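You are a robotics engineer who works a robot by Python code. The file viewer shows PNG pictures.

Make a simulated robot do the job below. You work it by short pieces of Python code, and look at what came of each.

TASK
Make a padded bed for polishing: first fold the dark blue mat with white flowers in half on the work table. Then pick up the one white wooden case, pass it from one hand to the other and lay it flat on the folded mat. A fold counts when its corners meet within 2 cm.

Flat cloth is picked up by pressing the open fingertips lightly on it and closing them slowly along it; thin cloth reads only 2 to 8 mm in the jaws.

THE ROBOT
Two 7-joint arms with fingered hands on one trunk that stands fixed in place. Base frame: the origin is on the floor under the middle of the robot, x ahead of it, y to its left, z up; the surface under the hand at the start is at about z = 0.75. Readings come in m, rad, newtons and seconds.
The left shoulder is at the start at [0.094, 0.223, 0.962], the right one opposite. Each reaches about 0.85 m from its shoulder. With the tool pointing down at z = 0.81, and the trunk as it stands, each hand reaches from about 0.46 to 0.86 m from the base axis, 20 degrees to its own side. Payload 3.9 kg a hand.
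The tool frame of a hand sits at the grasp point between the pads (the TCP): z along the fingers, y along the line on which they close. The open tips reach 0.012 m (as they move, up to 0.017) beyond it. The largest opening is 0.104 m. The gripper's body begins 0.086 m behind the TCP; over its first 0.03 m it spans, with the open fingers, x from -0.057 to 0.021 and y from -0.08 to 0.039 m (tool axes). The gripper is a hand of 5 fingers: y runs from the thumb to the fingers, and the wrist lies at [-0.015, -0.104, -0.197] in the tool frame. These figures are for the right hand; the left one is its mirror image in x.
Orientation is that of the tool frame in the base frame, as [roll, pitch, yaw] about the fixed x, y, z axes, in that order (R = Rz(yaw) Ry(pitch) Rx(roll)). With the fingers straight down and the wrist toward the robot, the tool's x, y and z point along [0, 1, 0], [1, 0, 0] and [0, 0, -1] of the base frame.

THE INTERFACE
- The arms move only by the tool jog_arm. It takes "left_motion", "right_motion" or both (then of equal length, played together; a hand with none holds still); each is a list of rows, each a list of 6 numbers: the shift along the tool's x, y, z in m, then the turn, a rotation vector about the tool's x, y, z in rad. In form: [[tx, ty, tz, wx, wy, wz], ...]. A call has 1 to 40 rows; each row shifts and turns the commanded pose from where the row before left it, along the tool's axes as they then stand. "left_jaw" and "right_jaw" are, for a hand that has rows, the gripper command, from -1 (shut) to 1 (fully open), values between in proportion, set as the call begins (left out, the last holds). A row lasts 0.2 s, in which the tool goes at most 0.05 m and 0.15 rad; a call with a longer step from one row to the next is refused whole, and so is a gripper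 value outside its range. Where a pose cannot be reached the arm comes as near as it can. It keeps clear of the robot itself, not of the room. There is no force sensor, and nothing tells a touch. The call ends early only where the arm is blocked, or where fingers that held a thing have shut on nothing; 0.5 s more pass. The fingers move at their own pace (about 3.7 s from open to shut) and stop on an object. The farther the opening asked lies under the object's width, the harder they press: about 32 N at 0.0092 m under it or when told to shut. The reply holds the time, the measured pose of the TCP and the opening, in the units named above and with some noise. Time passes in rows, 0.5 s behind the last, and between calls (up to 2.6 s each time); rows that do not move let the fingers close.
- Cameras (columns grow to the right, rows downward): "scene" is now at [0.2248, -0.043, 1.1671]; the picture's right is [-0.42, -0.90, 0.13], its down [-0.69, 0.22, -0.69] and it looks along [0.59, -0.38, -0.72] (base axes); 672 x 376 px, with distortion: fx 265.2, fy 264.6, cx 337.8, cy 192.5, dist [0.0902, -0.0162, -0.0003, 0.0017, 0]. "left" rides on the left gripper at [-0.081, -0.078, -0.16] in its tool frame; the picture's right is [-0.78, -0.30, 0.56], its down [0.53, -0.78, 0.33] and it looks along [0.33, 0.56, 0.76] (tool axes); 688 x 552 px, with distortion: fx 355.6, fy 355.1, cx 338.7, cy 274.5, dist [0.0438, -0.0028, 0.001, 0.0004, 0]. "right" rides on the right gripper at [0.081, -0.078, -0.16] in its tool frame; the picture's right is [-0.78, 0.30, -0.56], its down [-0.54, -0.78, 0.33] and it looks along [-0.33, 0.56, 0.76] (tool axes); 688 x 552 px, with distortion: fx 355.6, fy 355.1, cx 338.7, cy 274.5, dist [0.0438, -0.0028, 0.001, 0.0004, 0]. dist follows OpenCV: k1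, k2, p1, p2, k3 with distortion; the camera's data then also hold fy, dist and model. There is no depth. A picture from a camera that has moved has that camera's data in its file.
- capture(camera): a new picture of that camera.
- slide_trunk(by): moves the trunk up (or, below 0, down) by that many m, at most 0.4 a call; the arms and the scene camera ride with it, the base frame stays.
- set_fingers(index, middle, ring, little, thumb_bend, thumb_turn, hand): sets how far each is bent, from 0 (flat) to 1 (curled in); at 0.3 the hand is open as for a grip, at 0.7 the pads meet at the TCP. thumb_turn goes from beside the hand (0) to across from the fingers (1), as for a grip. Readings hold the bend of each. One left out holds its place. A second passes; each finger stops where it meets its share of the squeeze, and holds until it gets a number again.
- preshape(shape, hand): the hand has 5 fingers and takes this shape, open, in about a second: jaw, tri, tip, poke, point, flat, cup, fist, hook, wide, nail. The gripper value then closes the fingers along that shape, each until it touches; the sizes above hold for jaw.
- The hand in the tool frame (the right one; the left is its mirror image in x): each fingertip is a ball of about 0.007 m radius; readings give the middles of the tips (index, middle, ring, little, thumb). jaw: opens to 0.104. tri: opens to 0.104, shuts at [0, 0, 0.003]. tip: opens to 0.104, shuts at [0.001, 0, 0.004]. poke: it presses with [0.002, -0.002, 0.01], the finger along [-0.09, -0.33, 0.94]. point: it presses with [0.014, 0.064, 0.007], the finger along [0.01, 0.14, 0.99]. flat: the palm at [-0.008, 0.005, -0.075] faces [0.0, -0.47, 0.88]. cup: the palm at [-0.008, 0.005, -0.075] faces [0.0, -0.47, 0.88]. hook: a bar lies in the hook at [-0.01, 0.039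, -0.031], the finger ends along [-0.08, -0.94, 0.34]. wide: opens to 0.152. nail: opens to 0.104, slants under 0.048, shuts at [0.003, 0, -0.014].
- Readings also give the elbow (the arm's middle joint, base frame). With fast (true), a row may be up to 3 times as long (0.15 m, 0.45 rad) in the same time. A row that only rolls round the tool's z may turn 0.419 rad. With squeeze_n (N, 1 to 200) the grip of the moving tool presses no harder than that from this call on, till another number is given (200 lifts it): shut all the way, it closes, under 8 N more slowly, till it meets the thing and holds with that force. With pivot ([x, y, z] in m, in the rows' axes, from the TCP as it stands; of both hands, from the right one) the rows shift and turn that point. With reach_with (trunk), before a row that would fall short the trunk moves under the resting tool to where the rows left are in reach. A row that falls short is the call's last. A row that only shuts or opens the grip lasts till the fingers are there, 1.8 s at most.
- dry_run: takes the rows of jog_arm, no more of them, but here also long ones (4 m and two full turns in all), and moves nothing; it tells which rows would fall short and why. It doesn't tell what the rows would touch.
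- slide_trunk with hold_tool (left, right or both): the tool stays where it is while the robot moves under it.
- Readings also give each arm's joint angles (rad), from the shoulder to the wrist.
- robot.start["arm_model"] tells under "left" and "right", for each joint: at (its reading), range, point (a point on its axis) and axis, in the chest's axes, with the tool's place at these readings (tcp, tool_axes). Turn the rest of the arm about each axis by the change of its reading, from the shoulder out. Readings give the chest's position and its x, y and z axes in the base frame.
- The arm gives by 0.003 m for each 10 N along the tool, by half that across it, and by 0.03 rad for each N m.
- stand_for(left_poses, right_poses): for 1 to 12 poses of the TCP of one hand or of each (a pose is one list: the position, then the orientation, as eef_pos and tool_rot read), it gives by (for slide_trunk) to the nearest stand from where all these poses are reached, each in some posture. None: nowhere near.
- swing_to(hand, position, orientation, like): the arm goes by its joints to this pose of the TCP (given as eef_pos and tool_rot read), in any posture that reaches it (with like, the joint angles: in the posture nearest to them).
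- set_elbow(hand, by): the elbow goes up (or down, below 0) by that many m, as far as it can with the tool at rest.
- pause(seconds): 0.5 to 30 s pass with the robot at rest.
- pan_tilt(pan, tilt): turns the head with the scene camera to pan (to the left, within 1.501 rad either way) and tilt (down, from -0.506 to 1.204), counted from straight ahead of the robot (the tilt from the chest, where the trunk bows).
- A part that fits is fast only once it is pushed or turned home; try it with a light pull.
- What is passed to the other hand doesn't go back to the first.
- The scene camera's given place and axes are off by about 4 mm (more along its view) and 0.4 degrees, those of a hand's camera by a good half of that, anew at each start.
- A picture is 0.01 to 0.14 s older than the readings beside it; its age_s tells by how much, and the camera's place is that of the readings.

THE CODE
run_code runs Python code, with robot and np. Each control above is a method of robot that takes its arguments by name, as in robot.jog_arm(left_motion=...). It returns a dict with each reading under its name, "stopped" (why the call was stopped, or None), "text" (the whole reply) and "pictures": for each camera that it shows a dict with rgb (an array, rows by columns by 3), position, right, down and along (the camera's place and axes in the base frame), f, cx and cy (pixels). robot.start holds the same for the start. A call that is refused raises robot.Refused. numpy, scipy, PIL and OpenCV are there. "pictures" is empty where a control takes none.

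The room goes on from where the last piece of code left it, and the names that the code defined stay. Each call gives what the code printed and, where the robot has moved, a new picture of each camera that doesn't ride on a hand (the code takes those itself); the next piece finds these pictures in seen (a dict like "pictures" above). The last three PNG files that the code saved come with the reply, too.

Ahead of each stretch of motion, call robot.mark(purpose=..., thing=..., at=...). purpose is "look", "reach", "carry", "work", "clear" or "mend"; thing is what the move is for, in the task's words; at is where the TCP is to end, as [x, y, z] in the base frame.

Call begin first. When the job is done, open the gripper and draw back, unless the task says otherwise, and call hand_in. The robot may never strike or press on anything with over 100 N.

Request:
begin()

```text
The code runs in /workdir/runs/start0.
time: 0.0
left_eef_pos: [0.4959, -0.0904, 0.9517]
left_tool_rot: [-3.14, -0.001, 1.572]
left_width: 0.1037
left_shape: jaw
left_bend: [0.3, 0.3, 0.3, 0.3, 0.3, 0.97]
left_fingertips: [[-0.0056, 0.0578, 0.0032], [0.0109, 0.0592, 0.0043], [0.0289, 0.06, 0.0004], [0.0429, 0.0572, -0.0189], [0.0003, -0.0591, 0.0015]]
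left_joint angles: [2.019, -0.017, -1.114, 1.644, 1.054, -2.012, 1.426]
left_elbow: [0.4165, 0.1988, 1.0191]
right_eef_pos: [0.402, -0.4599, 1.039]
right_tool_rot: [-3.141, -0.001, 1.569]
right_width: 0.1034
right_shape: jaw
right_bend: [0.3, 0.3, 0.3, 0.3, 0.3, 0.97]
right_fingertips: [[0.0061, 0.0582, 0.0027], [-0.011, 0.0588, 0.004], [-0.0278, 0.0591, 0.0002], [-0.043, 0.0567, -0.0195], [-0.0002, -0.0595, 0.0017]]
right_joint angles: [0.546, 1.716, 0.6, 1.801, -1.395, 1.73, -2.829]
right_elbow: [0.0938, -0.5454, 1.0233]
trunk travel left (down, up): [-0.1, 0.291]
chest position: [0.0576, -0.0017, 0.9724]
chest axes: [[0.9549, 0.0009, -0.2969], [-0.0002, 1.0, 0.0025], [0.2969, -0.0024, 0.9549]]
head pan, tilt: [-0.454, 0.534]
at 0 s; pictures: scene
```

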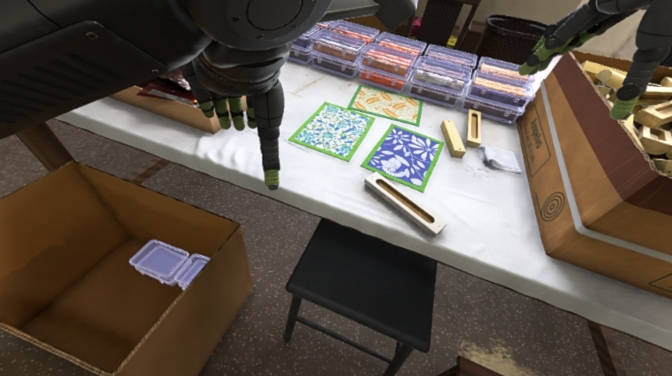

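```python
import cv2, json
from PIL import Image
print(robot.start.keys())
print(json.dumps(robot.start['arm_model'],default=lambda o:o.tolist() if hasattr(o,'tolist') else str(o)))
P={}
for c in ['scene','left','right']:
    r=robot.capture(camera=c)
    P[c]=r['pictures'][c]
    print({k:v for k,v in P[c].items() if k!='rgb'})
    im=Image.fromarray(P[c]['rgb'])
    if c=='scene': im=im.resize((672*2,376*2),Image.LANCZOS)
    im.save(f'{c}0.png')
print(r['text'])
```

```text
dict_keys(['stopped', 'text', 'time', 'left_eef_pos', 'left_tool_rot', 'left_width', 'left_shape', 'left_bend', 'left_fingertips', 'left_joint angles', 'left_elbow', 'right_eef_pos', 'right_tool_rot', 'right_width', 'right_shape', 'right_bend', 'right_fingertips', 'right_joint angles', 'right_elbow', 'trunk travel left (down, up)', 'chest position', 'chest axes', 'head pan, tilt', 'pictures', 'arm_model'])
{"left": {"at": [2.02022, -0.01676, -1.11439, 1.64427, 1.05453, -2.01271, 1.42576], "range": [[-1.15192, 2.96706], [-0.40143, 2.56563], [-2.56563, 2.56563], [0.03491, 2.51327], [-2.86234, 2.86234], [-2.00713, 2.00713], [-3.00197, 3.00197]], "point": [[0.038, 0.156, -0.0002], [0.038, 0.2255, -0.0004], [0.1265, 0.2239, 0.0425], [0.3286, 0.2022, 0.1504], [0.3199, 0.1141, 0.1944], [0.264, -0.0694, 0.2683], [0.3087, -0.0696, 0.2362]], "axis": [[-0.0008, -1.0, 0.0024], [-0.4363, 0.0025, 0.8998], [-0.8997, 0.0164, -0.4363], [0.3846, -0.4429, -0.8099], [0.272, 0.8928, -0.3591], [-0.5772, -0.1472, -0.8032], [-0.8123, 0.003, 0.5832]], "slides": [false, false, false, false, false, false, false], "tcp": [0.4224, -0.0852, 0.1111], "tool_axes": [[0.0009, 1.0, -0.0039], [0.9546, 0.0003, 0.2978], [0.2978, -0.004, -0.9546]]}, "right": {"at": [0.54629, 1.71653, 0.5997, 1.80048, -1.39434, 1.72962, -2.82883], "range":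 [[-1.15192, 2.96706], [-0.40143, 2.56563], [-2.56563, 2.56563], [0.03491, 2.51327], [-2.86234, 2.86234], [-2.00713, 2.00713], [-3.00197, 3.00197]], "point": [[0.0378, -0.1511, 0.0006], [0.0377, -0.2206, 0.0007], [0.0302, -0.3178, 0.0131], [0.0209, -0.5429, 0.0602], [0.062, -0.5321, 0.1495], [0.1483, -0.469, 0.3251], [0.193, -0.4692, 0.293]], "axis": [[-0.0008, -1.0, 0.0024], [-0.8534, -0.0006, -0.5213], [-0.0764, -0.989, 0.1263], [-0.9073, 0.1215, 0.4025], [0.42, 0.3068, 0.8541], [-0.1787, 0.9506, -0.2537], [0.8121, -0.0031, -0.5835]], "slides": [false, false, false, false, false, false, false], "tcp": [0.3067, -0.4548, 0.1678], "tool_axes": [[0.0009, 1.0, -0.004], [0.9547, 0.0003, 0.2975], [0.2975, -0.0041, -0.9547]]}}
{'position': array([ 0.2248, -0.043 ,  1.1671]), 'right': array([-0.4189, -0.899 ,  0.128 ]), 'down': array([-0.6921,  0.2248, -0.6859]), 'along': array([ 0.5878, -0.3759, -0.7163]), 'f': 265.2, 'cx': 337.8, 'cy': 192.5, 'fy': 264.6, 'dist': array([ 0.0902, -0.0162, -0.0003,  0.0017,  0.    ]), 'model': 'radial', 'age_s': 0.015}
{'position': array([ 0.4187, -0.1691,  1.1111]), 'right': array([-0.296, -0.776, -0.557]), 'down': array([-0.7776,  0.5344, -0.3313]), 'along': array([ 0.5548,  0.3349, -0.7616]), 'f': 355.6, 'cx': 338.7, 'cy': 274.5, 'fy': 355.1, 'dist': array([ 0.0438, -0.0028,  0.001 ,  0.0004,  0.    ]), 'model': 'radial', 'age_s': 0.039}
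{'position': array([ 0.3238, -0.3801,  1.1967]), 'right': array([ 0.2974, -0.7761,  0.5562]), 'down': array([-0.7764, -0.5356, -0.3322]), 'along': array([ 0.5557, -0.333 , -0.7618]), 'f': 355.6, 'cx': 338.7, 'cy': 274.5, 'fy': 355.1, 'dist': array([ 0.0438, -0.0028,  0.001 ,  0.0004,  0.    ]), 'model': 'radial', 'age_s': 0.04}
taken
at 0 s; pictures: scene0.png, left0.png, right0.png
```

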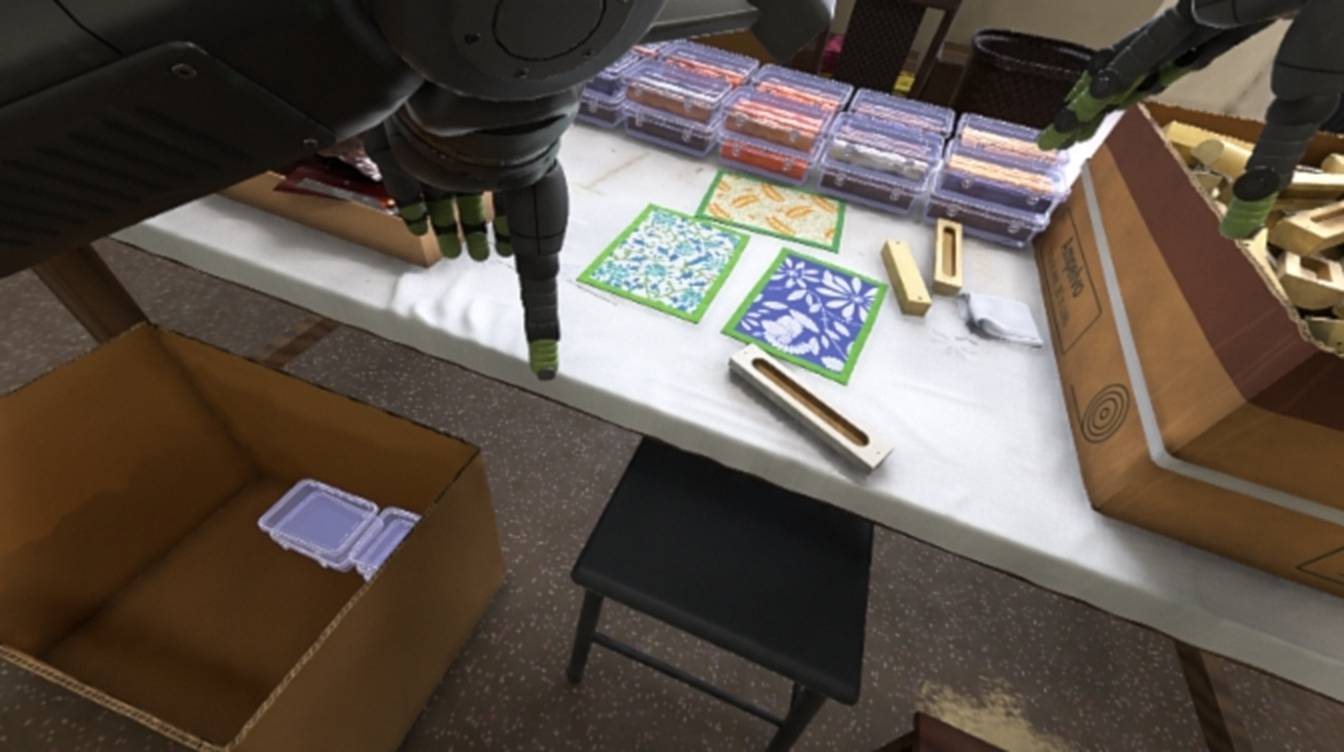

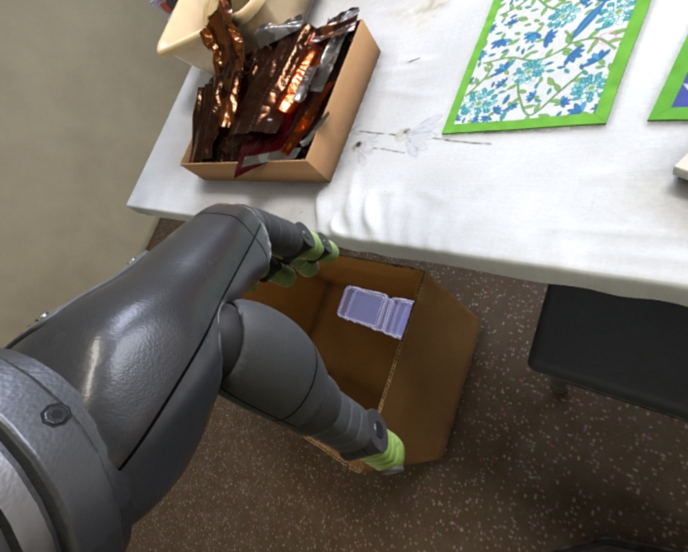

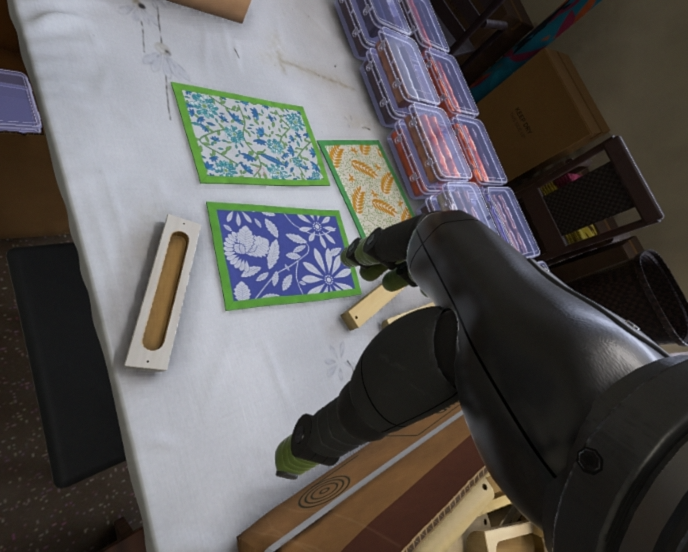

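```python
from scipy.spatial.transform import Rotation as Rot
np.set_printoptions(precision=4,suppress=True,linewidth=150)
def Kd(p):
    return np.array([[p['f'],0,p['cx']],[0,p.get('fy',p['f']),p['cy']],[0,0,1.]]),np.array(p['dist'],float)
def ray(p,uv):
    K,d=Kd(p)
    n=cv2.undistortPointsIter(np.array([[uv]],float),K,d,None,None,(cv2.TERM_CRITERIA_COUNT|cv2.TERM_CRITERIA_EPS,50,1e-9))[0,0]
    v=n[0]*np.array(p['right'])+n[1]*np.array(p['down'])+np.array(p['along'])
    return np.array(p['position']),v/np.linalg.norm(v)
def onz(p,uv,z=0.75):
    o,v=ray(p,uv); return o+v*(z-o[2])/v[2]
def proj(p,X):
    X=np.atleast_2d(np.array(X,float)); K,d=Kd(p)
    R=np.array([p['right'],p['down'],p['along']])
    c=(X-p['position'])@R.T
    return cv2.projectPoints(c,np.zeros(3),np.zeros(3),K,d)[0][:,0]
def tri(obs):
    A=np.zeros((3,3));b=np.zeros(3);rs=[]
    for p,uv in obs:
        o,v=ray(p,uv);M=np.eye(3)-np.outer(v,v);A+=M;b+=M@o;rs.append((o,M))
    X=np.linalg.solve(A,b)
    return X,[np.linalg.norm(M@(X-o)) for o,M in rs]
def crop(p,box,s,name,grid=True):
    x0,y0,x1,y1=box
    im=cv2.resize(p['rgb'][y0:y1,x0:x1],None,fx=s,fy=s,interpolation=cv2.INTER_CUBIC)
    im=np.ascontiguousarray(im)
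    if grid:
        for x in range((x0+19)//20*20,x1,20):
            X=int((x-x0+.5)*s);cv2.line(im,(X,0),(X,8),(255,0,0),1);cv2.putText(im,str(x),(X-12,20),0,0.4,(255,0,0),1)
        for y in range((y0+19)//20*20,y1,20):
            Y=int((y-y0+.5)*s);cv2.line(im,(0,Y),(8,Y),(255,0,0),1);cv2.putText(im,str(y),(10,Y+4),0,0.4,(255,0,0),1)
    Image.fromarray(im).save(name)
def ortho(p,z,xr,yr,res=0.0005,name=None,grid=0.05):
    xs=np.arange(xr[1],xr[0],-res);ys=np.arange(yr[1],yr[0],-res)
    X,Y=np.meshgrid(xs,ys,indexing='ij')
    pts=np.stack([X.ravel(),Y.ravel(),np.full(X.size,z)],1)
    R=np.array([p['right'],p['down'],p['along']]);c=(pts-p['position'])@R.T
    x=c[:,0]/c[:,2];y=c[:,1]/c[:,2];r2=x*x+y*y;k1,k2,p1,p2,k3=p['dist']
    f=1+k1*r2+k2*r2**2
    u=(x*f+2*p1*x*y+p2*(r2+2*x*x))*p['f']+p['cx'];v=(y*f+p1*(r2+2*y*y)+2*p2*x*y)*p['fy']+p['cy']
    bad=(c[:,2]<=0)|(r2>3);u[bad]=-10
    im=cv2.remap(p['rgb'],u.reshape(X.shape).astype(np.float32),v.reshape(X.shape).astype(np.float32),cv2.INTER_CUBIC)
    im=np.ascontiguousarray(im)
    raw=im.copy()
    if grid:
        for gx in np.arange(np.ceil(xr[0]/grid)*grid,xr[1],grid):
            r=int(round((xr[1]-gx)/res));cv2.line(im,(0,r),(im.shape[1],r),(255,80,80),1);cv2.putText(im,f'{gx:.2f}',(2,r-2),0,0.45,(255,0,0),1)
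        for gy in np.arange(np.ceil(yr[0]/grid)*grid,yr[1],grid):
            cc=int(round((yr[1]-gy)/res));cv2.line(im,(cc,0),(cc,im.shape[0]),(255,80,80),1);cv2.putText(im,f'{gy:.2f}',(cc+2,12),0,0.45,(255,0,0),1)
        im=cv2.addWeighted(im,0.5,raw,0.5,0)
    if name: Image.fromarray(im).save(name)
    return raw
crop(P['scene'],(280,70,540,250),5,'a.png')
crop(P['right'],(110,70,420,390),4,'b.png')
ortho(P['scene'],0.75,(0.2,1.0),(-0.8,0.3),0.001,'c.png');
```

```text
at 0 s; pictures: a.png, b.png, c.png
```

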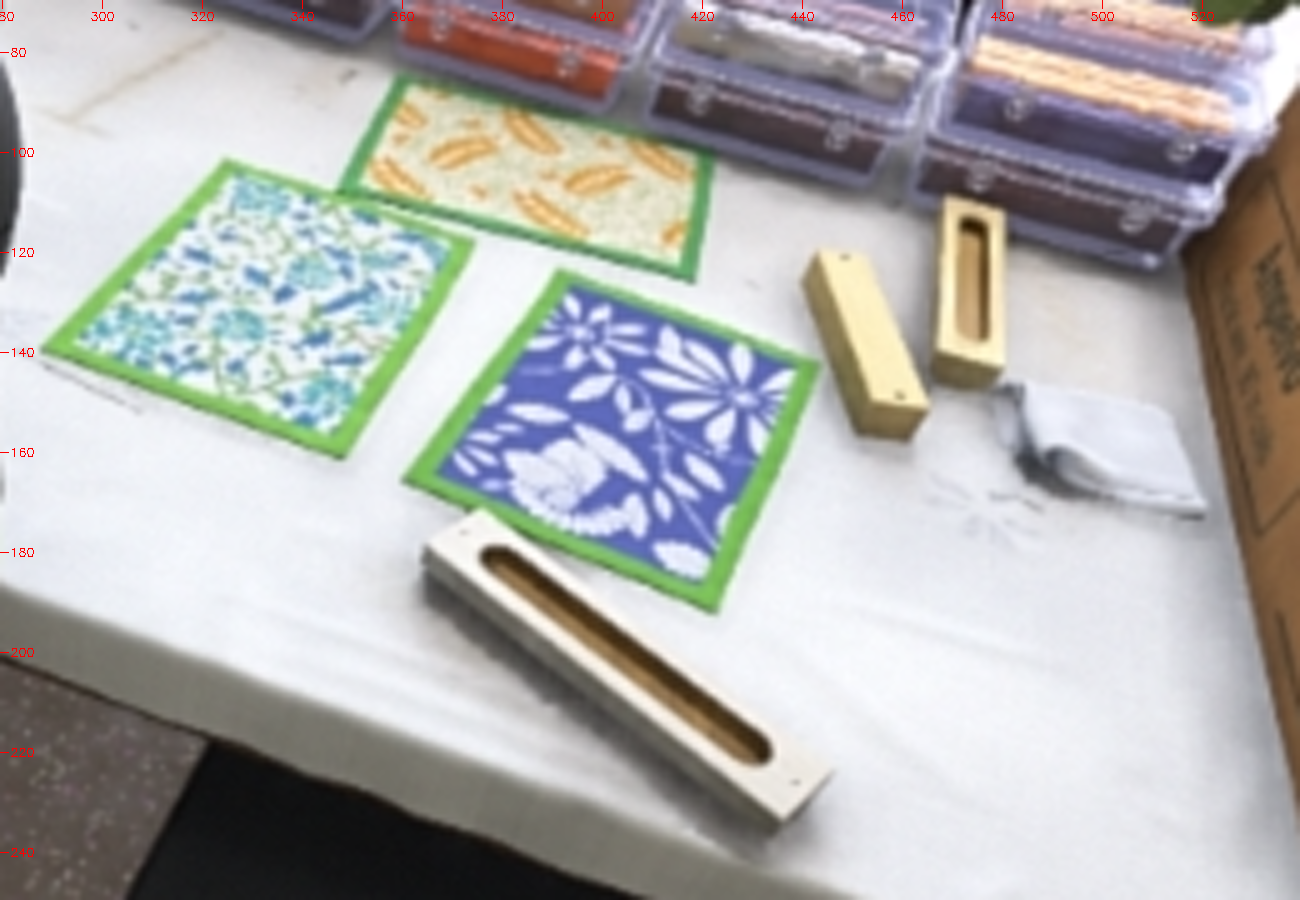

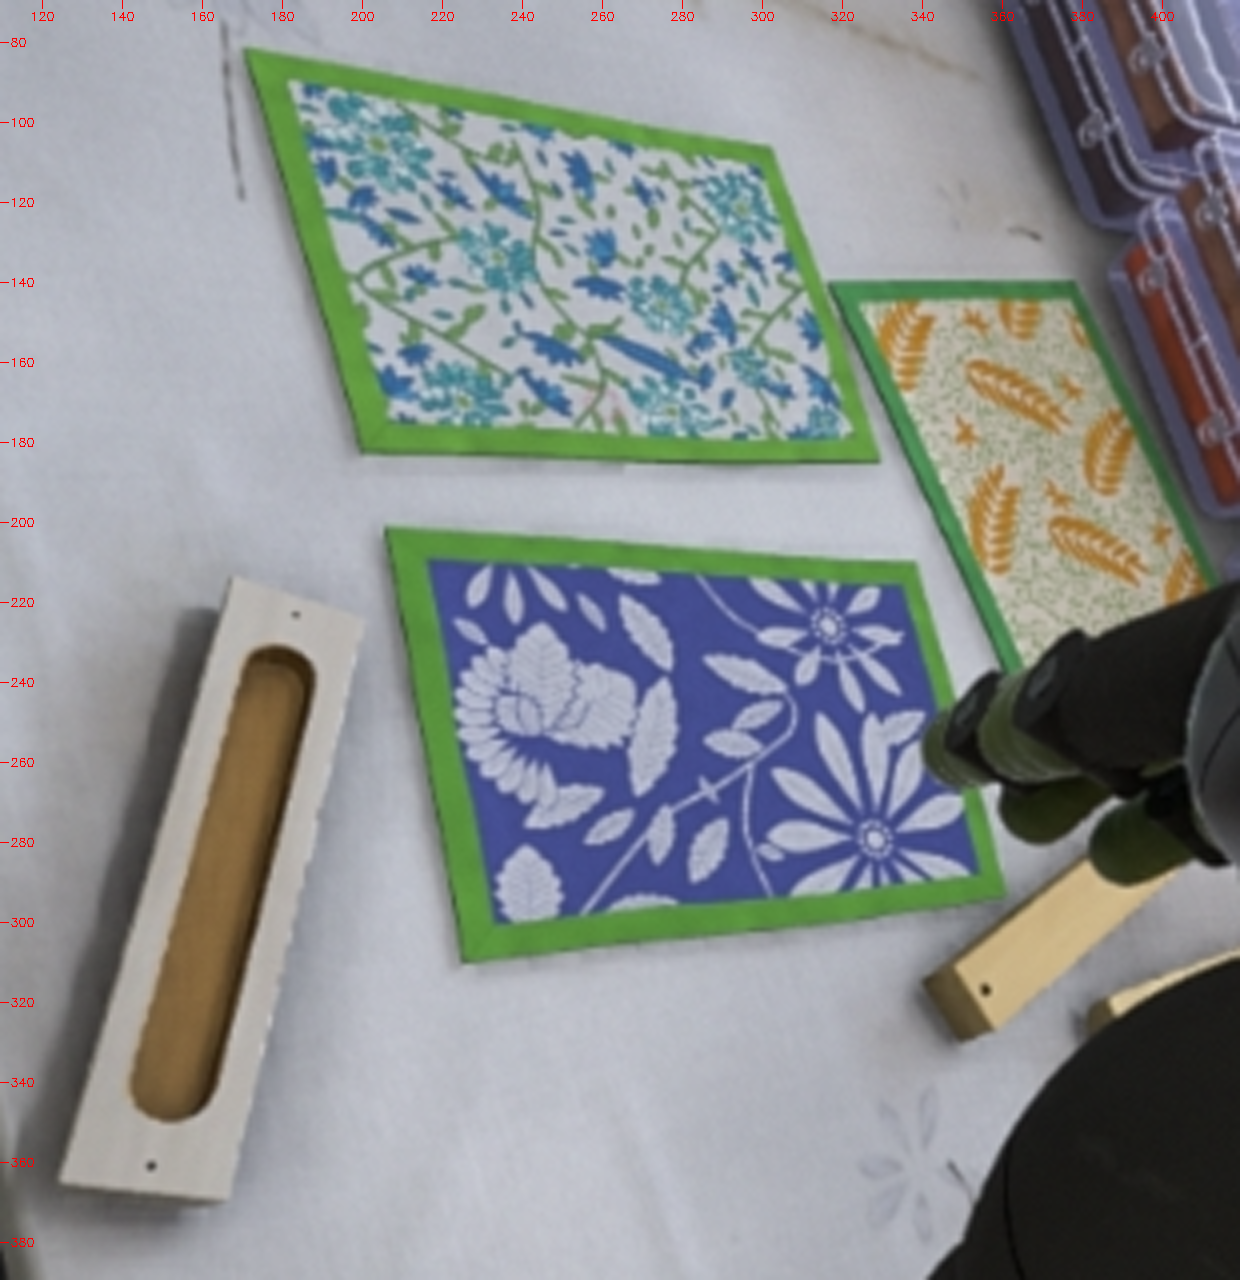

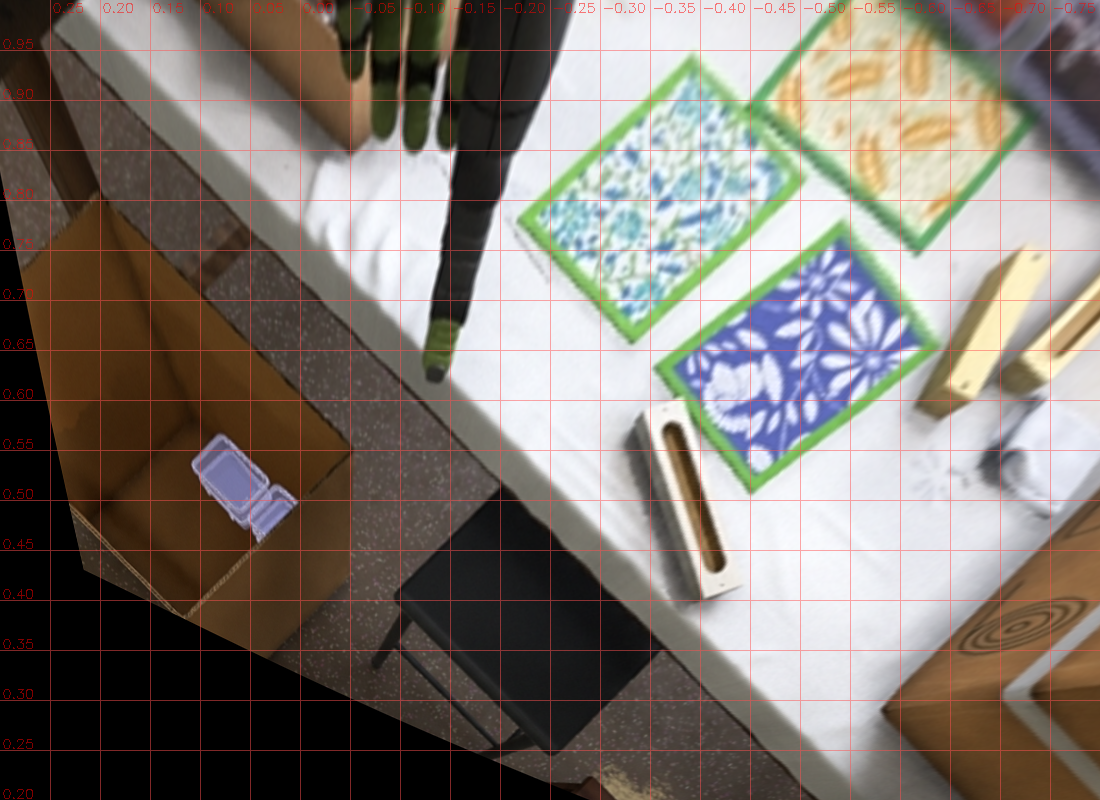

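```python
S=lambda x,y:(280+x/5-0.5,70+y/5-0.5)
Rr=lambda x,y:(110+x/4-0.5,70+y/4-0.5)
pts={'matNL':(S(402,481),Rr(386,527)),'matNR':(S(717,613),Rr(463,964)),'matFL':(S(559,267),Rr(916,561)),'matFR':(S(823,364),Rr(1006,896)),
'm2NL':(S(41,348),Rr(244,47)),'m2NR':(S(345,461),Rr(363,453)),'m2FL':(S(225,157),Rr(771,146)),'m2FR':(S(477,241),Rr(880,462)),
'caseA':(S(424,546),Rr(233,575)),'caseB':(S(481,509),Rr(365,621)),'caseC':(S(833,772),Rr(229,1199)),'caseD':(S(783,820),Rr(59,1182)),
'hole1':(S(465,533),Rr(296,614)),'hole2':(S(796,782),Rr(151,1166)),'tanhole':(S(900,396),Rr(986,989))}
W={}
for k,(a,b) in pts.items():
    X,e=tri([(P['scene'],a),(P['right'],b)]);W[k]=X
    print(k,X,np.round(e,4),onz(P['scene'],a),onz(P['right'],b))
crop(P['left'],(420,0,688,200),4,'a.png')
ortho(P['right'],0.75,(0.3,0.9),(-0.8,-0.15),0.0006,'c.png');
```

```text
matNL [ 0.6224 -0.3477  0.7571] [0.0028 0.0028] [ 0.6331 -0.3533  0.75  ] [ 0.624  -0.3481  0.75  ]
matNR [ 0.4981 -0.4428  0.7594] [0.0019 0.0019] [ 0.5066 -0.4521  0.75  ] [ 0.4998 -0.4447  0.75  ]
matFL [ 0.7586 -0.5249  0.7636] [0.0034 0.0034] [ 0.7821 -0.5428  0.75  ] [ 0.7676 -0.5297  0.75  ]
matFR [ 0.6338 -0.6172  0.7662] [0.0017 0.0017] [ 0.6526 -0.641   0.75  ] [ 0.6434 -0.6262  0.75  ]
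m2NL [ 0.7643 -0.2142  0.7575] [0.0048 0.0048] [ 0.782  -0.2174  0.75  ] [ 0.7652 -0.214   0.75  ]
m2NR [ 0.6437 -0.3275  0.7566] [0.0034 0.0034] [ 0.6551 -0.3325  0.75  ] [ 0.6445 -0.328   0.75  ]
m2FL [ 0.9174 -0.3801  0.7619] [0.0053 0.0053] [ 0.948 -0.392  0.75 ] [ 0.9248 -0.3815  0.75  ]
m2FR [ 0.7962 -0.4914  0.7621] [0.0043 0.0043] [ 0.8207 -0.5069  0.75  ] [ 0.8032 -0.495   0.75  ]
caseA [ 0.5644 -0.3236  0.7743] [0.0022 0.0022] [ 0.5883 -0.3411  0.75  ] [ 0.5757 -0.3212  0.75  ]
caseB [ 0.5762 -0.3606  0.7752] [0.0031 0.0031] [ 0.6031 -0.3814  0.75  ] [ 0.5877 -0.3605  0.75  ]
caseC [ 0.4038 -0.4193  0.7726] [0.0004 0.0004] [ 0.4145 -0.4408  0.75  ] [ 0.4077 -0.4215  0.75  ]
caseD [ 0.391  -0.3824  0.7748] [0.0006 0.0006] [ 0.4021 -0.4037  0.75  ] [ 0.3943 -0.3827  0.75  ]
hole1 [ 0.5636 -0.344   0.7768] [0.0026 0.0026] [ 0.5903 -0.3649  0.75  ] [ 0.5759 -0.3426  0.75  ]
hole2 [ 0.4028 -0.3982  0.7763] [0.0007 0.0007] [ 0.4156 -0.4219  0.75  ] [ 0.407  -0.3995  0.75  ]
tanhole [ 0.5791 -0.6104  0.7859] [0.0016 0.0016] [ 0.6146 -0.6643  0.75  ] [ 0.5995 -0.6307  0.75  ]
at 0 s; pictures: a.png, c.png
```

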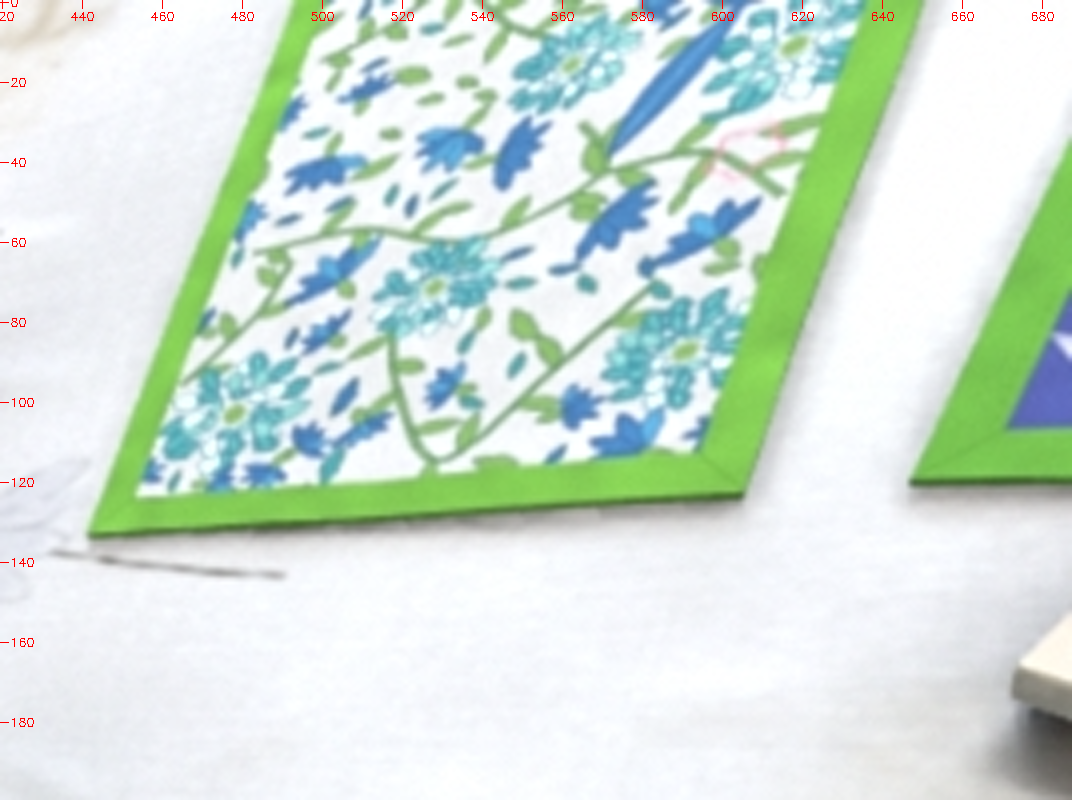

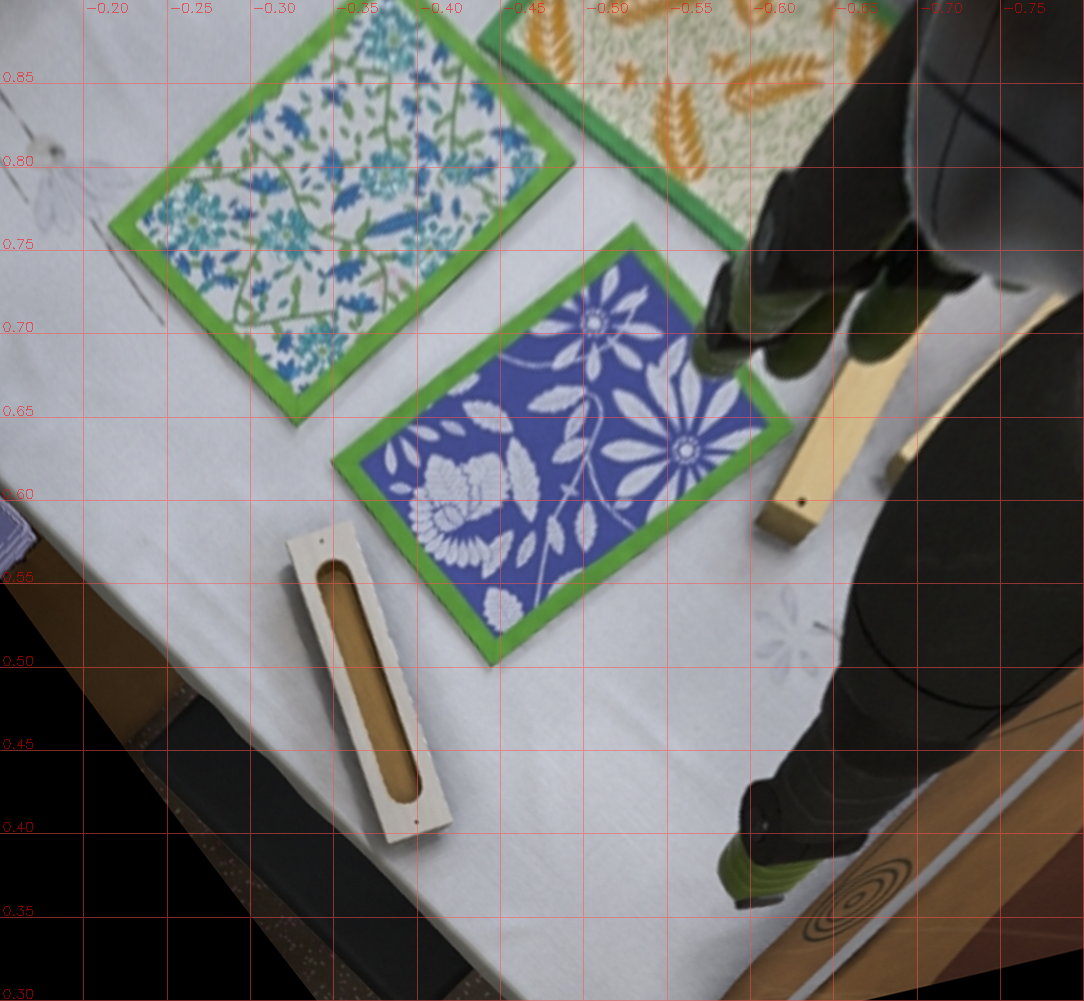

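```python
crop(P['scene'],(480,0,672,320),4,'a.png')
crop(P['right'],(200,360,600,552),3,'b.png')
b0=onz(P['scene'],(546.5,254.5),0.755);print('box corner',b0, onz(P['scene'],(516,120),0.755))
for z in [0.85,0.9,0.93,0.95,0.97,1.0]:
    print(z,proj(P['scene'],[b0[0],b0[1],z]),proj(P['right'],[b0[0],b0[1],z]))
AM=robot.start['arm_model']
def fk(hand,q,rd,full=False):
    m=AM[hand];Rm=np.eye(3);t=np.zeros(3);ptsj=[];axs=[]
    for i in range(7):
        a=np.array(m['axis'][i]);a=a/np.linalg.norm(a);p=np.array(m['point'][i])
        ptsj.append(Rm@p+t);axs.append(Rm@a)
        Ri=Rot.from_rotvec(a*(q[i]-m['at'][i])).as_matrix()
        t=Rm@(p-Ri@p)+t;Rm=Rm@Ri
    C=np.array(rd['chest axes']).T;c=np.array(rd['chest position'])
    pos=C@(Rm@np.array(m['tcp'])+t)+c
    Rt=C@Rm@np.array(m['tool_axes']).T
    if full: return pos,Rt,np.array([C@p+c for p in ptsj]),np.array([C@a for a in axs])
    return pos,Rt
st=robot.start
for h in ['left','right']:
    print(fk(h,st[h+'_joint angles'],st,True)[:3])
```

```text
box corner [ 0.2889 -0.5745  0.755 ] [ 0.6789 -0.964   0.755 ]
0.85 [[587.5029 224.968 ]] [[276.9133 565.7987]]
0.9 [[615.1507 205.2665]] [[305.6598 585.1066]]
0.93 [[634.4531 191.5697]] [[327.2318 599.7361]]
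0.95 [[648.6719 181.4905]] [[344.0336 611.2102]]
0.97 [[664.1157 170.5382]] [[363.275  624.4319]]
1.0 [[689.879  152.2172]] [[398.0594 648.5396]]
(array([ 0.494 , -0.087 ,  0.9526]), array([[-0.0004,  1.    ,  0.0002],
       [ 1.    ,  0.0004, -0.0026],
       [-0.0027,  0.0002, -1.    ]]), array([[ 0.0938,  0.1543,  0.9613],
       [ 0.0937,  0.2238,  0.9613],
       [ 0.191 ,  0.2222,  0.9759],
       [ 0.4161,  0.2004,  1.0186],
       [ 0.4209,  0.1122,  1.063 ],
       [ 0.3896, -0.0715,  1.1498],
       [ 0.4227, -0.0717,  1.1058]]))
(array([ 0.4004, -0.4567,  1.0402]), array([[-0.0006,  1.    ,  0.0004],
       [ 1.    ,  0.0006, -0.0021],
       [-0.0021,  0.0004, -1.    ]]), array([[ 0.0939, -0.1528,  0.9614],
       [ 0.0939, -0.2223,  0.9613],
       [ 0.0904, -0.3195,  0.9751],
       [ 0.0956, -0.5448,  1.0222],
       [ 0.1614, -0.5341,  1.0953],
       [ 0.2959, -0.4713,  1.2375],
       [ 0.329 , -0.4714,  1.1935]]))
at 0 s; pictures: a.png, b.png
```

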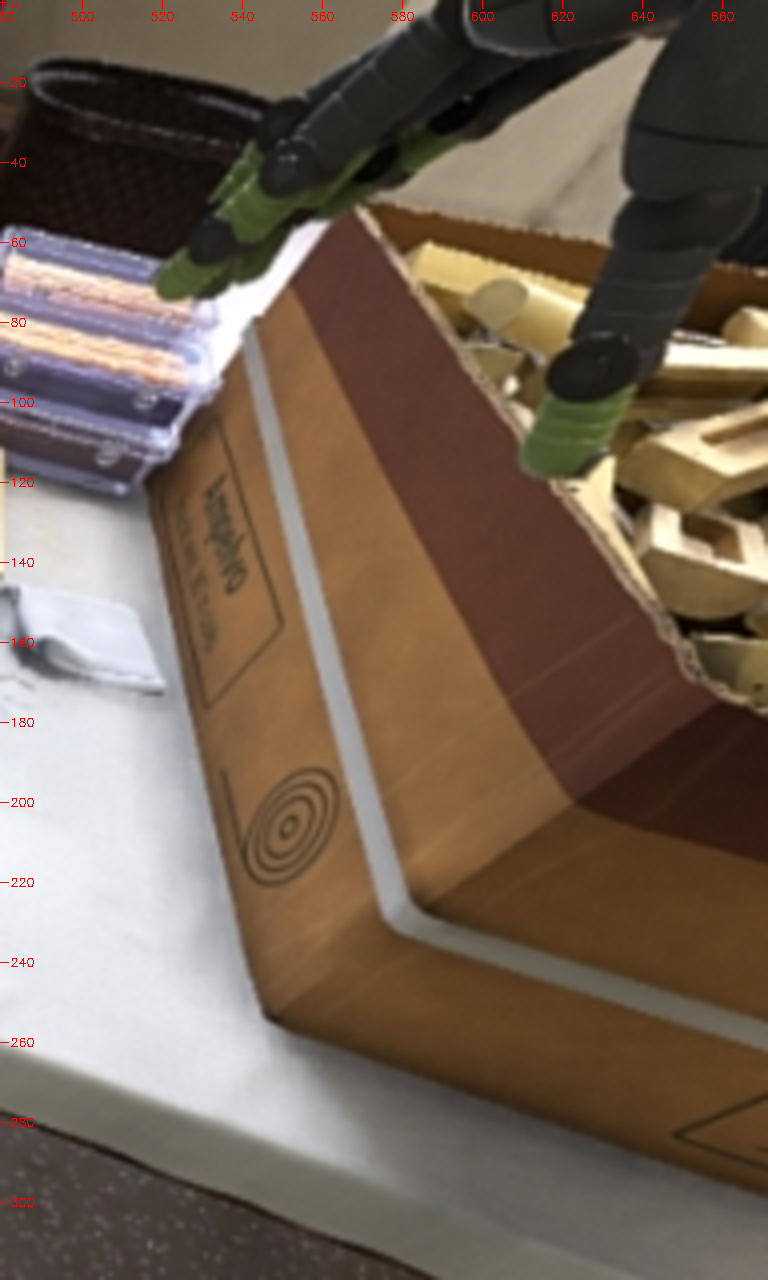

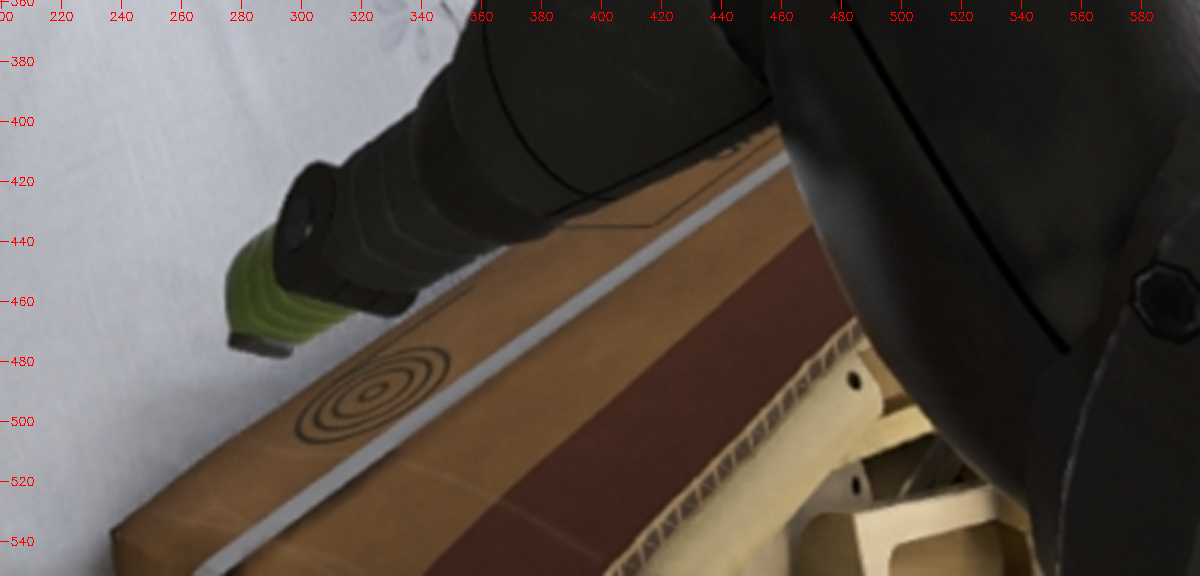

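```python
from scipy.optimize import least_squares
def inpoly(poly,p,m=0):
    return cv2.pointPolygonTest(np.array(poly,np.float32)[:,:2].copy()*1000,(float(p[0]*1000),float(p[1]*1000)),True)>m*1000
XR=(0.45,1.0);YR=(-0.72,-0.15);RES=0.0005
def match(pa,pb,polys,z=0.755,step=0.02,hw=36,sr=50,thr=0.8):
    A=cv2.cvtColor(ortho(pa,z,XR,YR,RES,None,0),cv2.COLOR_RGB2GRAY);B=cv2.cvtColor(ortho(pb,z,XR,YR,RES,None,0),cv2.COLOR_RGB2GRAY)
    A=cv2.GaussianBlur(A,(0,0),1.5);B=cv2.GaussianBlur(B,(0,0),1.5)
    out=[]
    for r in range(hw+sr,A.shape[0]-hw-sr,int(step/RES)):
        for c in range(hw+sr,A.shape[1]-hw-sr,int(step/RES)):
            X=np.array([XR[1]-r*RES,YR[1]-c*RES,z])
            if not any(inpoly(pl,X,0.015) for pl in polys): continue
            T=A[r-hw:r+hw+1,c-hw:c+hw+1]
            if T.std()<12 or T.min()==0: continue
            M=cv2.matchTemplate(B[r-hw-sr:r+hw+sr+1,c-hw-sr:c+hw+sr+1],T,cv2.TM_CCOEFF_NORMED)
            _,mx,_,(j,i)=cv2.minMaxLoc(M)
            if mx<thr or min(i,j)<1 or max(i,j)>2*sr-1: continue
            di=0.5*(M[i-1,j]-M[i+1,j])/(M[i-1,j]-2*mx+M[i+1,j]);dj=0.5*(M[i,j-1]-M[i,j+1])/(M[i,j-1]-2*mx+M[i,j+1])
            Y=X-np.array([(i+di-sr)*RES,(j+dj-sr)*RES,0])
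            out.append(((r,c),X,proj(pa,X)[0],proj(pb,Y)[0]))
    return out
mat0=[onz(P['right'],pts[k][1],0.755) for k in ['matNL','matNR','matFR','matFL']]
mat2=[onz(P['right'],pts[k][1],0.755) for k in ['m2NL','m2NR','m2FR','m2FL']]
ms=match(P['right'],P['scene'],[mat0,mat2],thr=0.75);ml=match(P['right'],P['left'],[mat0,mat2])
print(len(ms),len(ml))
def corr(p,e):
    R=np.array([p['right'],p['down'],p['along']]).T
    U,_,Vt=np.linalg.svd(R);R=U@Vt
    R2=R@Rot.from_rotvec(e[3:]).as_matrix()
    q=dict(p);q['position']=p['position']+R@e[:3];q['right'],q['down'],q['along']=R2.T
    return q
def rays(p,uv):
    K,d=Kd(p)
    n=cv2.undistortPointsIter(np.array(uv,float).reshape(-1,1,2),K,d,None,None,(3,50,1e-9))[:,0]
    return n[:,:1]*p['right']+n[:,1:]*p['down']+p['along']
def onzs(p,uv,z):
    v=rays(p,uv);return p['position']+v*((z-p['position'][2])/v[:,2:])
def BA(pics,pairs,verbose=True):
    names=list(pics);cams=['scene','left','right']
    sig={'scene':[.003,.003,.005,.005,.005,.005],'left':[.0018,.0018,.003,.003,.003,.003]};sig['right']=sig['left']
    ps=np.array([.0004]*3+[.001]*3)
    def un(x):
        E={c:x[1+6*i:7+6*i]*sig[c] for i,c in enumerate(cams)}
        return E,{n:corr(pics[n][1],E[pics[n][0]]+x[19+6*i:25+6*i]*ps) for i,n in enumerate(names)}
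    def f(x):
        E,Q=un(x);r=[x[1:]]
        for a,b,m in pairs:
            X=onzs(Q[a],[k[2] for k in m],0.75+x[0]*0.01)
            r.append(((proj(Q[b],X)-np.array([k[3] for k in m]))/0.4).ravel())
        return np.concatenate(r)
    s=least_squares(f,np.zeros(19+6*len(names)),loss='soft_l1',f_scale=2,diff_step=None)
    cov=np.linalg.inv(s.jac.T@s.jac);E,Q=un(s.x)
    if verbose: print('z',0.75+s.x[0]*0.01,'+-',np.sqrt(cov[0,0])*0.01,'rms px',0.4*np.sqrt(np.mean(s.fun[len(s.x)-1:]**2)));print(E)
    return 0.75+s.x[0]*0.01,E,Q
PICS={'s0':('scene',P['scene']),'l0':('left',P['left']),'r0':('right',P['right'])}
PAIRS=[('r0','s0',ms),('r0','l0',ml)]
zm,E,Q=BA(PICS,PAIRS)
for k,(a,b) in pts.items():
    X,e=tri([(Q['s0'],a),(Q['r0'],b)]);W[k]=X
    print(k,X,np.round(e[0],4),onz(Q['r0'],b,zm))
```

```text
125 40
z 0.7503120944783289 +- 0.004704863296526514 rms px 0.10316868442288891
{'scene': array([-0.0016,  0.0026,  0.0057, -0.0032,  0.0006, -0.002 ]), 'left': array([ 0.0012,  0.0003, -0.0009, -0.0037, -0.001 , -0.0007]), 'right': array([ 0.0009, -0.0014, -0.0029,  0.0001,  0.0014,  0.0039])}
matNL [ 0.627  -0.3475  0.7501] 0.0005 [ 0.6274 -0.3474  0.7503]
matNR [ 0.5017 -0.4441  0.751 ] 0.0003 [ 0.5017 -0.4443  0.7503]
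matFL [ 0.7698 -0.5305  0.752 ] 0.0001 [ 0.7716 -0.5311  0.7503]
matFR [ 0.6438 -0.6266  0.7524] 0.0004 [ 0.6458 -0.6277  0.7503]
m2NL [ 0.7694 -0.2131  0.7518] 0.0 [ 0.7708 -0.2126  0.7503]
m2NR [ 0.6484 -0.3272  0.7498] 0.0002 [ 0.6482 -0.3272  0.7503]
m2FL [ 0.9288 -0.3822  0.7525] 0.0002 [ 0.9315 -0.3822  0.7503]
m2FR [ 0.8076 -0.4961  0.7511] 0.0004 [ 0.8078 -0.4963  0.7503]
caseA [ 0.5677 -0.3227  0.7684] 0.0008 [ 0.5788 -0.3201  0.7503]
caseB [ 0.5803 -0.3605  0.7683] 0.0003 [ 0.5907 -0.3598  0.7503]
caseC [ 0.4056 -0.4192  0.7659] 0.0004 [ 0.409  -0.4206  0.7503]
caseD [ 0.3923 -0.3814  0.7691] 0.0002 [ 0.3956 -0.3814  0.7503]
hole1 [ 0.5672 -0.3434  0.7703] 0.0002 [ 0.5789 -0.3417  0.7503]
hole2 [ 0.4045 -0.3976  0.77  ] 0.0002 [ 0.4083 -0.3984  0.7503]
tanhole [ 0.5876 -0.6195  0.7727] 0.0 [ 0.6014 -0.632   0.7503]
at 0 s; pictures: none, as the robot has not moved
```

```python
from scipy.spatial.transform import Slerp
from scipy.interpolate import CubicSpline, PchipInterpolator
def RofRPY(r): return Rot.from_euler('xyz',r).as_matrix()
def rpy(R): return Rot.from_matrix(R).as_euler('xyz')
CMD={h:(np.array(st[h+'_eef_pos']),RofRPY(st[h+'_tool_rot'])) for h in ['left','right']}
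last=st
UP=np.array([0,0,1.])
def Rtool(ydir,pitch=0,roll=0):
    # ydir: horizontal closing direction; pitch>0: fingers point toward ydir; roll about tool y
    y=np.array([ydir[0],ydir[1],0.]);y/=np.linalg.norm(y);z=-UP;x=np.cross(y,z)
    return np.array([x,y,z]).T@Rot.from_rotvec([-np.radians(pitch),0,0]).as_matrix()@Rot.from_rotvec([0,np.radians(roll),0]).as_matrix()
def rows_of(start,poses):
    p,R=start;rows=[]
    for p2,R2 in poses:
        rows.append([float(v) for v in list(R.T@(p2-p))+list(Rot.from_matrix(R.T@R2).as_rotvec())]);p,R=p2,R2
    return rows
def path(start,way,v=0.035,w=0.11,n=None,ease=True):
    ps=np.array([start[0]]+[k[0] for k in way]);Rs=Rot.from_matrix([start[1]]+[k[1] for k in way])
    d=[max(np.linalg.norm(ps[i+1]-ps[i])/v,(Rs[i].inv()*Rs[i+1]).magnitude()/w,1e-3) for i in range(len(way))]
    t=np.r_[0,np.cumsum(d)]
    if n is None: n=max(2,int(np.ceil(t[-1]*(1.25 if ease else 1))))
    s=np.arange(1,n+1)/n
    if ease: s=0.5*s+0.5*(3*s**2-2*s**3)
    s=np.clip(s*t[-1],0,t[-1])
    pp=PchipInterpolator(t,ps)(s);RR=Slerp(t,Rs)(s).as_matrix()
    return list(zip(pp,RR))
def show(r,hands=('left','right')):
    print('t',r['time'],'stopped',r['stopped'])
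    for h in hands:
        p=np.array(r[h+'_eef_pos']);R=RofRPY(r[h+'_tool_rot'])
        print(h,p,'err',p-CMD[h][0],'rot err',Rot.from_matrix(R@CMD[h][1].T).as_rotvec(),'w',r[h+'_width'],'elbow',r[h+'_elbow'],'q',r[h+'_joint angles'])
        print('  tips',np.array(r[h+'_fingertips']).tolist(),'bend',r[h+'_bend'])
def tips(r,h): return np.array(r[h+'_eef_pos'])+np.array(r[h+'_fingertips'])@RofRPY(r[h+'_tool_rot']).T
def go(left=None,right=None,**kw):
    global last
    a={}
    if left is not None: a['left_motion']=rows_of(CMD['left'],left)
    if right is not None: a['right_motion']=rows_of(CMD['right'],right)
    r=robot.jog_arm(**a,**kw);last=r
    if left is not None: CMD['left']=left[-1]
    if right is not None: CMD['right']=right[-1]
    show(r,[h for h,k in (('left',left),('right',right)) if k is not None])
    if r['stopped']: print(r['text'])
    return r
NL,NR,FR,FL=[onz(Q['r0'],pts[k][1],zm+0.001) for k in ['matNL','matNR','matFR','matFL']]
near=(NL+NR)/2;far=(FL+FR)/2;L=np.linalg.norm(far-near);u=(far-near)/L;vv=np.cross(UP,u)
print(near,far,L,u,vv)
def M(s,t,z): 
    p=near+u*s+vv*t;p[2]=z;return p
way=[(M(0.185,0,0.86),Rtool(u)),(M(0.194,0,0.765),Rtool(u)),(M(0.15,0,0.83),Rtool(u,15)),(M(0.1,0,0.83),Rtool(u,30)),(M(0.05,0,0.785),Rtool(u,42))]
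r=robot.dry_run(right_motion=rows_of(CMD['right'],way));print(r)
```

```text
[ 0.564  -0.3958  0.7513] [ 0.7078 -0.579   0.7513] 0.23287207678864297 [ 0.6175 -0.7865  0.    ] [ 0.7865  0.6175 -0.    ]
{'stopped': None, 'text': 'every row is in reach\nright fingertips at the last pose, as now bent (base frame): [[0.627, -0.466, 0.822], [0.614, -0.477, 0.822], [0.599, -0.486, 0.825], [0.579, -0.484, 0.838], [0.568, -0.401, 0.745]]', 'every row is in reach': '', 'right fingertips at the last pose, as now bent (base frame)': [[0.627, -0.466, 0.822], [0.614, -0.477, 0.822], [0.599, -0.486, 0.825], [0.579, -0.484, 0.838], [0.568, -0.401, 0.745]], 'pictures': {}}
at 0 s; pictures: scene
```

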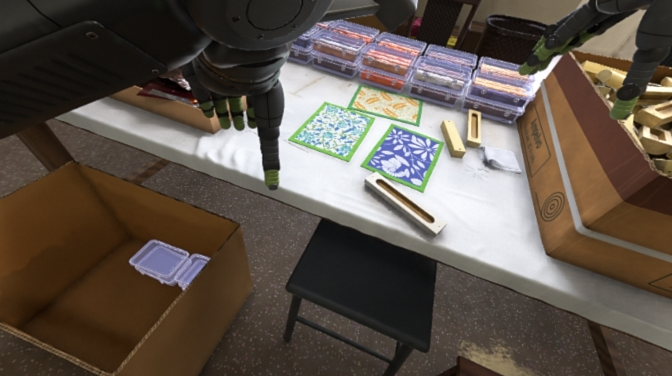

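```python
def ik(hand,q,pose,rd,it=60):
    q=np.array(q,float);lo,hi=np.array(AM[hand]['range']).T
    for _ in range(it):
        p,R,pj,ax=fk(hand,q,rd,True)
        e=np.r_[pose[0]-p,0.3*Rot.from_matrix(pose[1]@R.T).as_rotvec()]
        if np.linalg.norm(e)<1e-4: break
        J=np.r_[np.cross(ax,p-pj).T,0.3*ax.T]
        for _ in range(3):
            dq=J.T@np.linalg.solve(J@J.T+1e-4*np.eye(6),e)
            bad=((q>=hi)&(dq>0))|((q<=lo)&(dq<0))
            if not bad.any(): break
            J[:,bad]=0
        q=np.clip(q+dq*min(1,0.2/max(np.abs(dq).max(),1e-9)),lo,hi)
    return q,np.linalg.norm(e)
bA=np.array([.707,-.707,0]);bB=np.array([-.707,-.707,0]);bO=np.array([0.289,-0.575,0])
def boxd(p):
    d=p-bO;a=d@bA;b=d@bB
    return np.linalg.norm([max(-a,0,a-0.55),max(-b,0,b-0.5),max(p[2]-0.97,0)])
def simarm(hand,poses,rd=None,every=3,q=None):
    rd=rd or last
    if q is None: q=rd[hand+'_joint angles']
    for i,ps in enumerate(poses):
        q,e=ik(hand,q,ps,rd);p,R,pj,ax=fk(hand,q,rd,True)
        if i%every==0 or i==len(poses)-1:
            seg=[pj[1]+(pj[3]-pj[1])*t for t in np.linspace(0,1,8)]+[pj[3]+(pj[5]-pj[3])*t for t in np.linspace(0,1,8)]
            print(i,np.round(ps[0],3),'e%.3f'%e,np.round(q,2),'elb',np.round(pj[3],3),'wr',np.round(pj[5],3),'box %.3f'%min(boxd(s) for s in seg))
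    return q
pl=path(CMD['right'],[(np.array([0.56,-0.485,0.99]),Rtool([0.87,-0.5]))]+way,n=40)
simarm('right',pl,every=2);
```

```text
0 [ 0.412 -0.461  1.038] e0.000 [ 0.51  1.74  0.59  1.78 -1.4   1.69 -2.82] elb [ 0.096 -0.543  1.03 ] wr [ 0.307 -0.473  1.235] box 0.170
2 [ 0.435 -0.463  1.035] e0.000 [ 0.44  1.8   0.56  1.75 -1.42  1.6  -2.76] elb [ 0.098 -0.538  1.049] wr [ 0.33  -0.468  1.232] box 0.179
4 [ 0.462 -0.466  1.029] e0.000 [ 0.35  1.88  0.54  1.71 -1.43  1.5  -2.69] elb [ 0.106 -0.531  1.071] wr [ 0.357 -0.462  1.226] box 0.188
6 [ 0.491 -0.47   1.02 ] e0.000 [ 0.24  1.95  0.53  1.66 -1.45  1.41 -2.61] elb [ 0.118 -0.522  1.092] wr [ 0.387 -0.457  1.217] box 0.196
8 [ 0.522 -0.476  1.008] e0.000 [ 0.13  2.03  0.52  1.6  -1.46  1.33 -2.51] elb [ 0.137 -0.511  1.112] wr [ 0.419 -0.452  1.206] box 0.200
10 [ 0.552 -0.483  0.994] e0.000 [ 0.01  2.11  0.52  1.53 -1.48  1.26 -2.4 ] elb [ 0.161 -0.497  1.127] wr [ 0.453 -0.447  1.192] box 0.203
12 [ 0.582 -0.492  0.977] e0.000 [-0.11  2.19  0.52  1.44 -1.48  1.2  -2.32] elb [ 0.188 -0.484  1.135] wr [ 0.487 -0.447  1.174] box 0.204
14 [ 0.616 -0.506  0.952] e0.000 [-0.26  2.25  0.53  1.31 -1.47  1.14 -2.26] elb [ 0.222 -0.47   1.134] wr [ 0.524 -0.454  1.149] box 0.200
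16 [ 0.647 -0.522  0.922] e0.000 [-0.41  2.32  0.53  1.17 -1.45  1.08 -2.22] elb [ 0.257 -0.456  1.124] wr [ 0.56  -0.461  1.119] box 0.194
18 [ 0.67  -0.535  0.887] e0.000 [-0.55  2.37  0.54  1.04 -1.43  1.04 -2.16] elb [ 0.288 -0.443  1.108] wr [ 0.589 -0.468  1.085] box 0.191
20 [ 0.679 -0.542  0.85 ] e0.000 [-0.65  2.4   0.53  1.   -1.44  1.   -2.07] elb [ 0.305 -0.437  1.092] wr [ 0.603 -0.47   1.048] box 0.185
22 [ 0.682 -0.547  0.797] e0.000 [-0.74  2.39  0.51  1.   -1.47  0.9  -2.01] elb [ 0.315 -0.439  1.071] wr [ 0.606 -0.474  0.994] box 0.171
24 [ 0.684 -0.548  0.765] e0.000 [-0.81  2.39  0.51  1.   -1.48  0.85 -1.97] elb [ 0.322 -0.438  1.056] wr [ 0.608 -0.475  0.962] box 0.165
26 [ 0.675 -0.537  0.794] e0.000 [-0.64  2.4   0.38  1.22 -1.69  0.83 -1.71] elb [ 0.304 -0.439  1.091] wr [ 0.584 -0.446  0.977] box 0.179
28 [ 0.659 -0.517  0.829] e0.000 [-0.48  2.41  0.3   1.45 -1.89  0.89 -1.46] elb [ 0.282 -0.436  1.125] wr [ 0.555 -0.409  0.995] box 0.200
30 [ 0.646 -0.5    0.83 ] e0.000 [-0.44  2.44  0.25  1.61 -2.1   0.96 -1.2 ] elb [ 0.278 -0.431  1.136] wr [ 0.531 -0.379  0.978] box 0.209
32 [ 0.634 -0.485  0.83 ] e0.000 [-0.42  2.46  0.23  1.75 -2.26  1.07 -1.01] elb [ 0.279 -0.425  1.141] wr [ 0.51  -0.351  0.96 ] box 0.216
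34 [ 0.622 -0.469  0.829] e0.000 [-0.43  2.49  0.22  1.85 -2.37  1.19 -0.86] elb [ 0.284 -0.418  1.143] wr [ 0.491 -0.327  0.941] box 0.223
36 [ 0.61  -0.454  0.814] e0.000 [-0.5   2.52  0.23  1.93 -2.46  1.32 -0.72] elb [ 0.3   -0.409  1.136] wr [ 0.474 -0.305  0.91 ] box 0.228
38 [ 0.599 -0.441  0.794] e0.000 [-0.58  2.56  0.23  1.97 -2.52  1.45 -0.6 ] elb [ 0.32  -0.398  1.122] wr [ 0.46  -0.287  0.877] box 0.231
39 [ 0.595 -0.435  0.785] e0.000 [-0.63  2.57  0.25  1.99 -2.55  1.51 -0.57] elb [ 0.328 -0.396  1.112] wr [ 0.454 -0.28   0.862] box 0.229
at 0 s; pictures: none, as the robot has not moved
```

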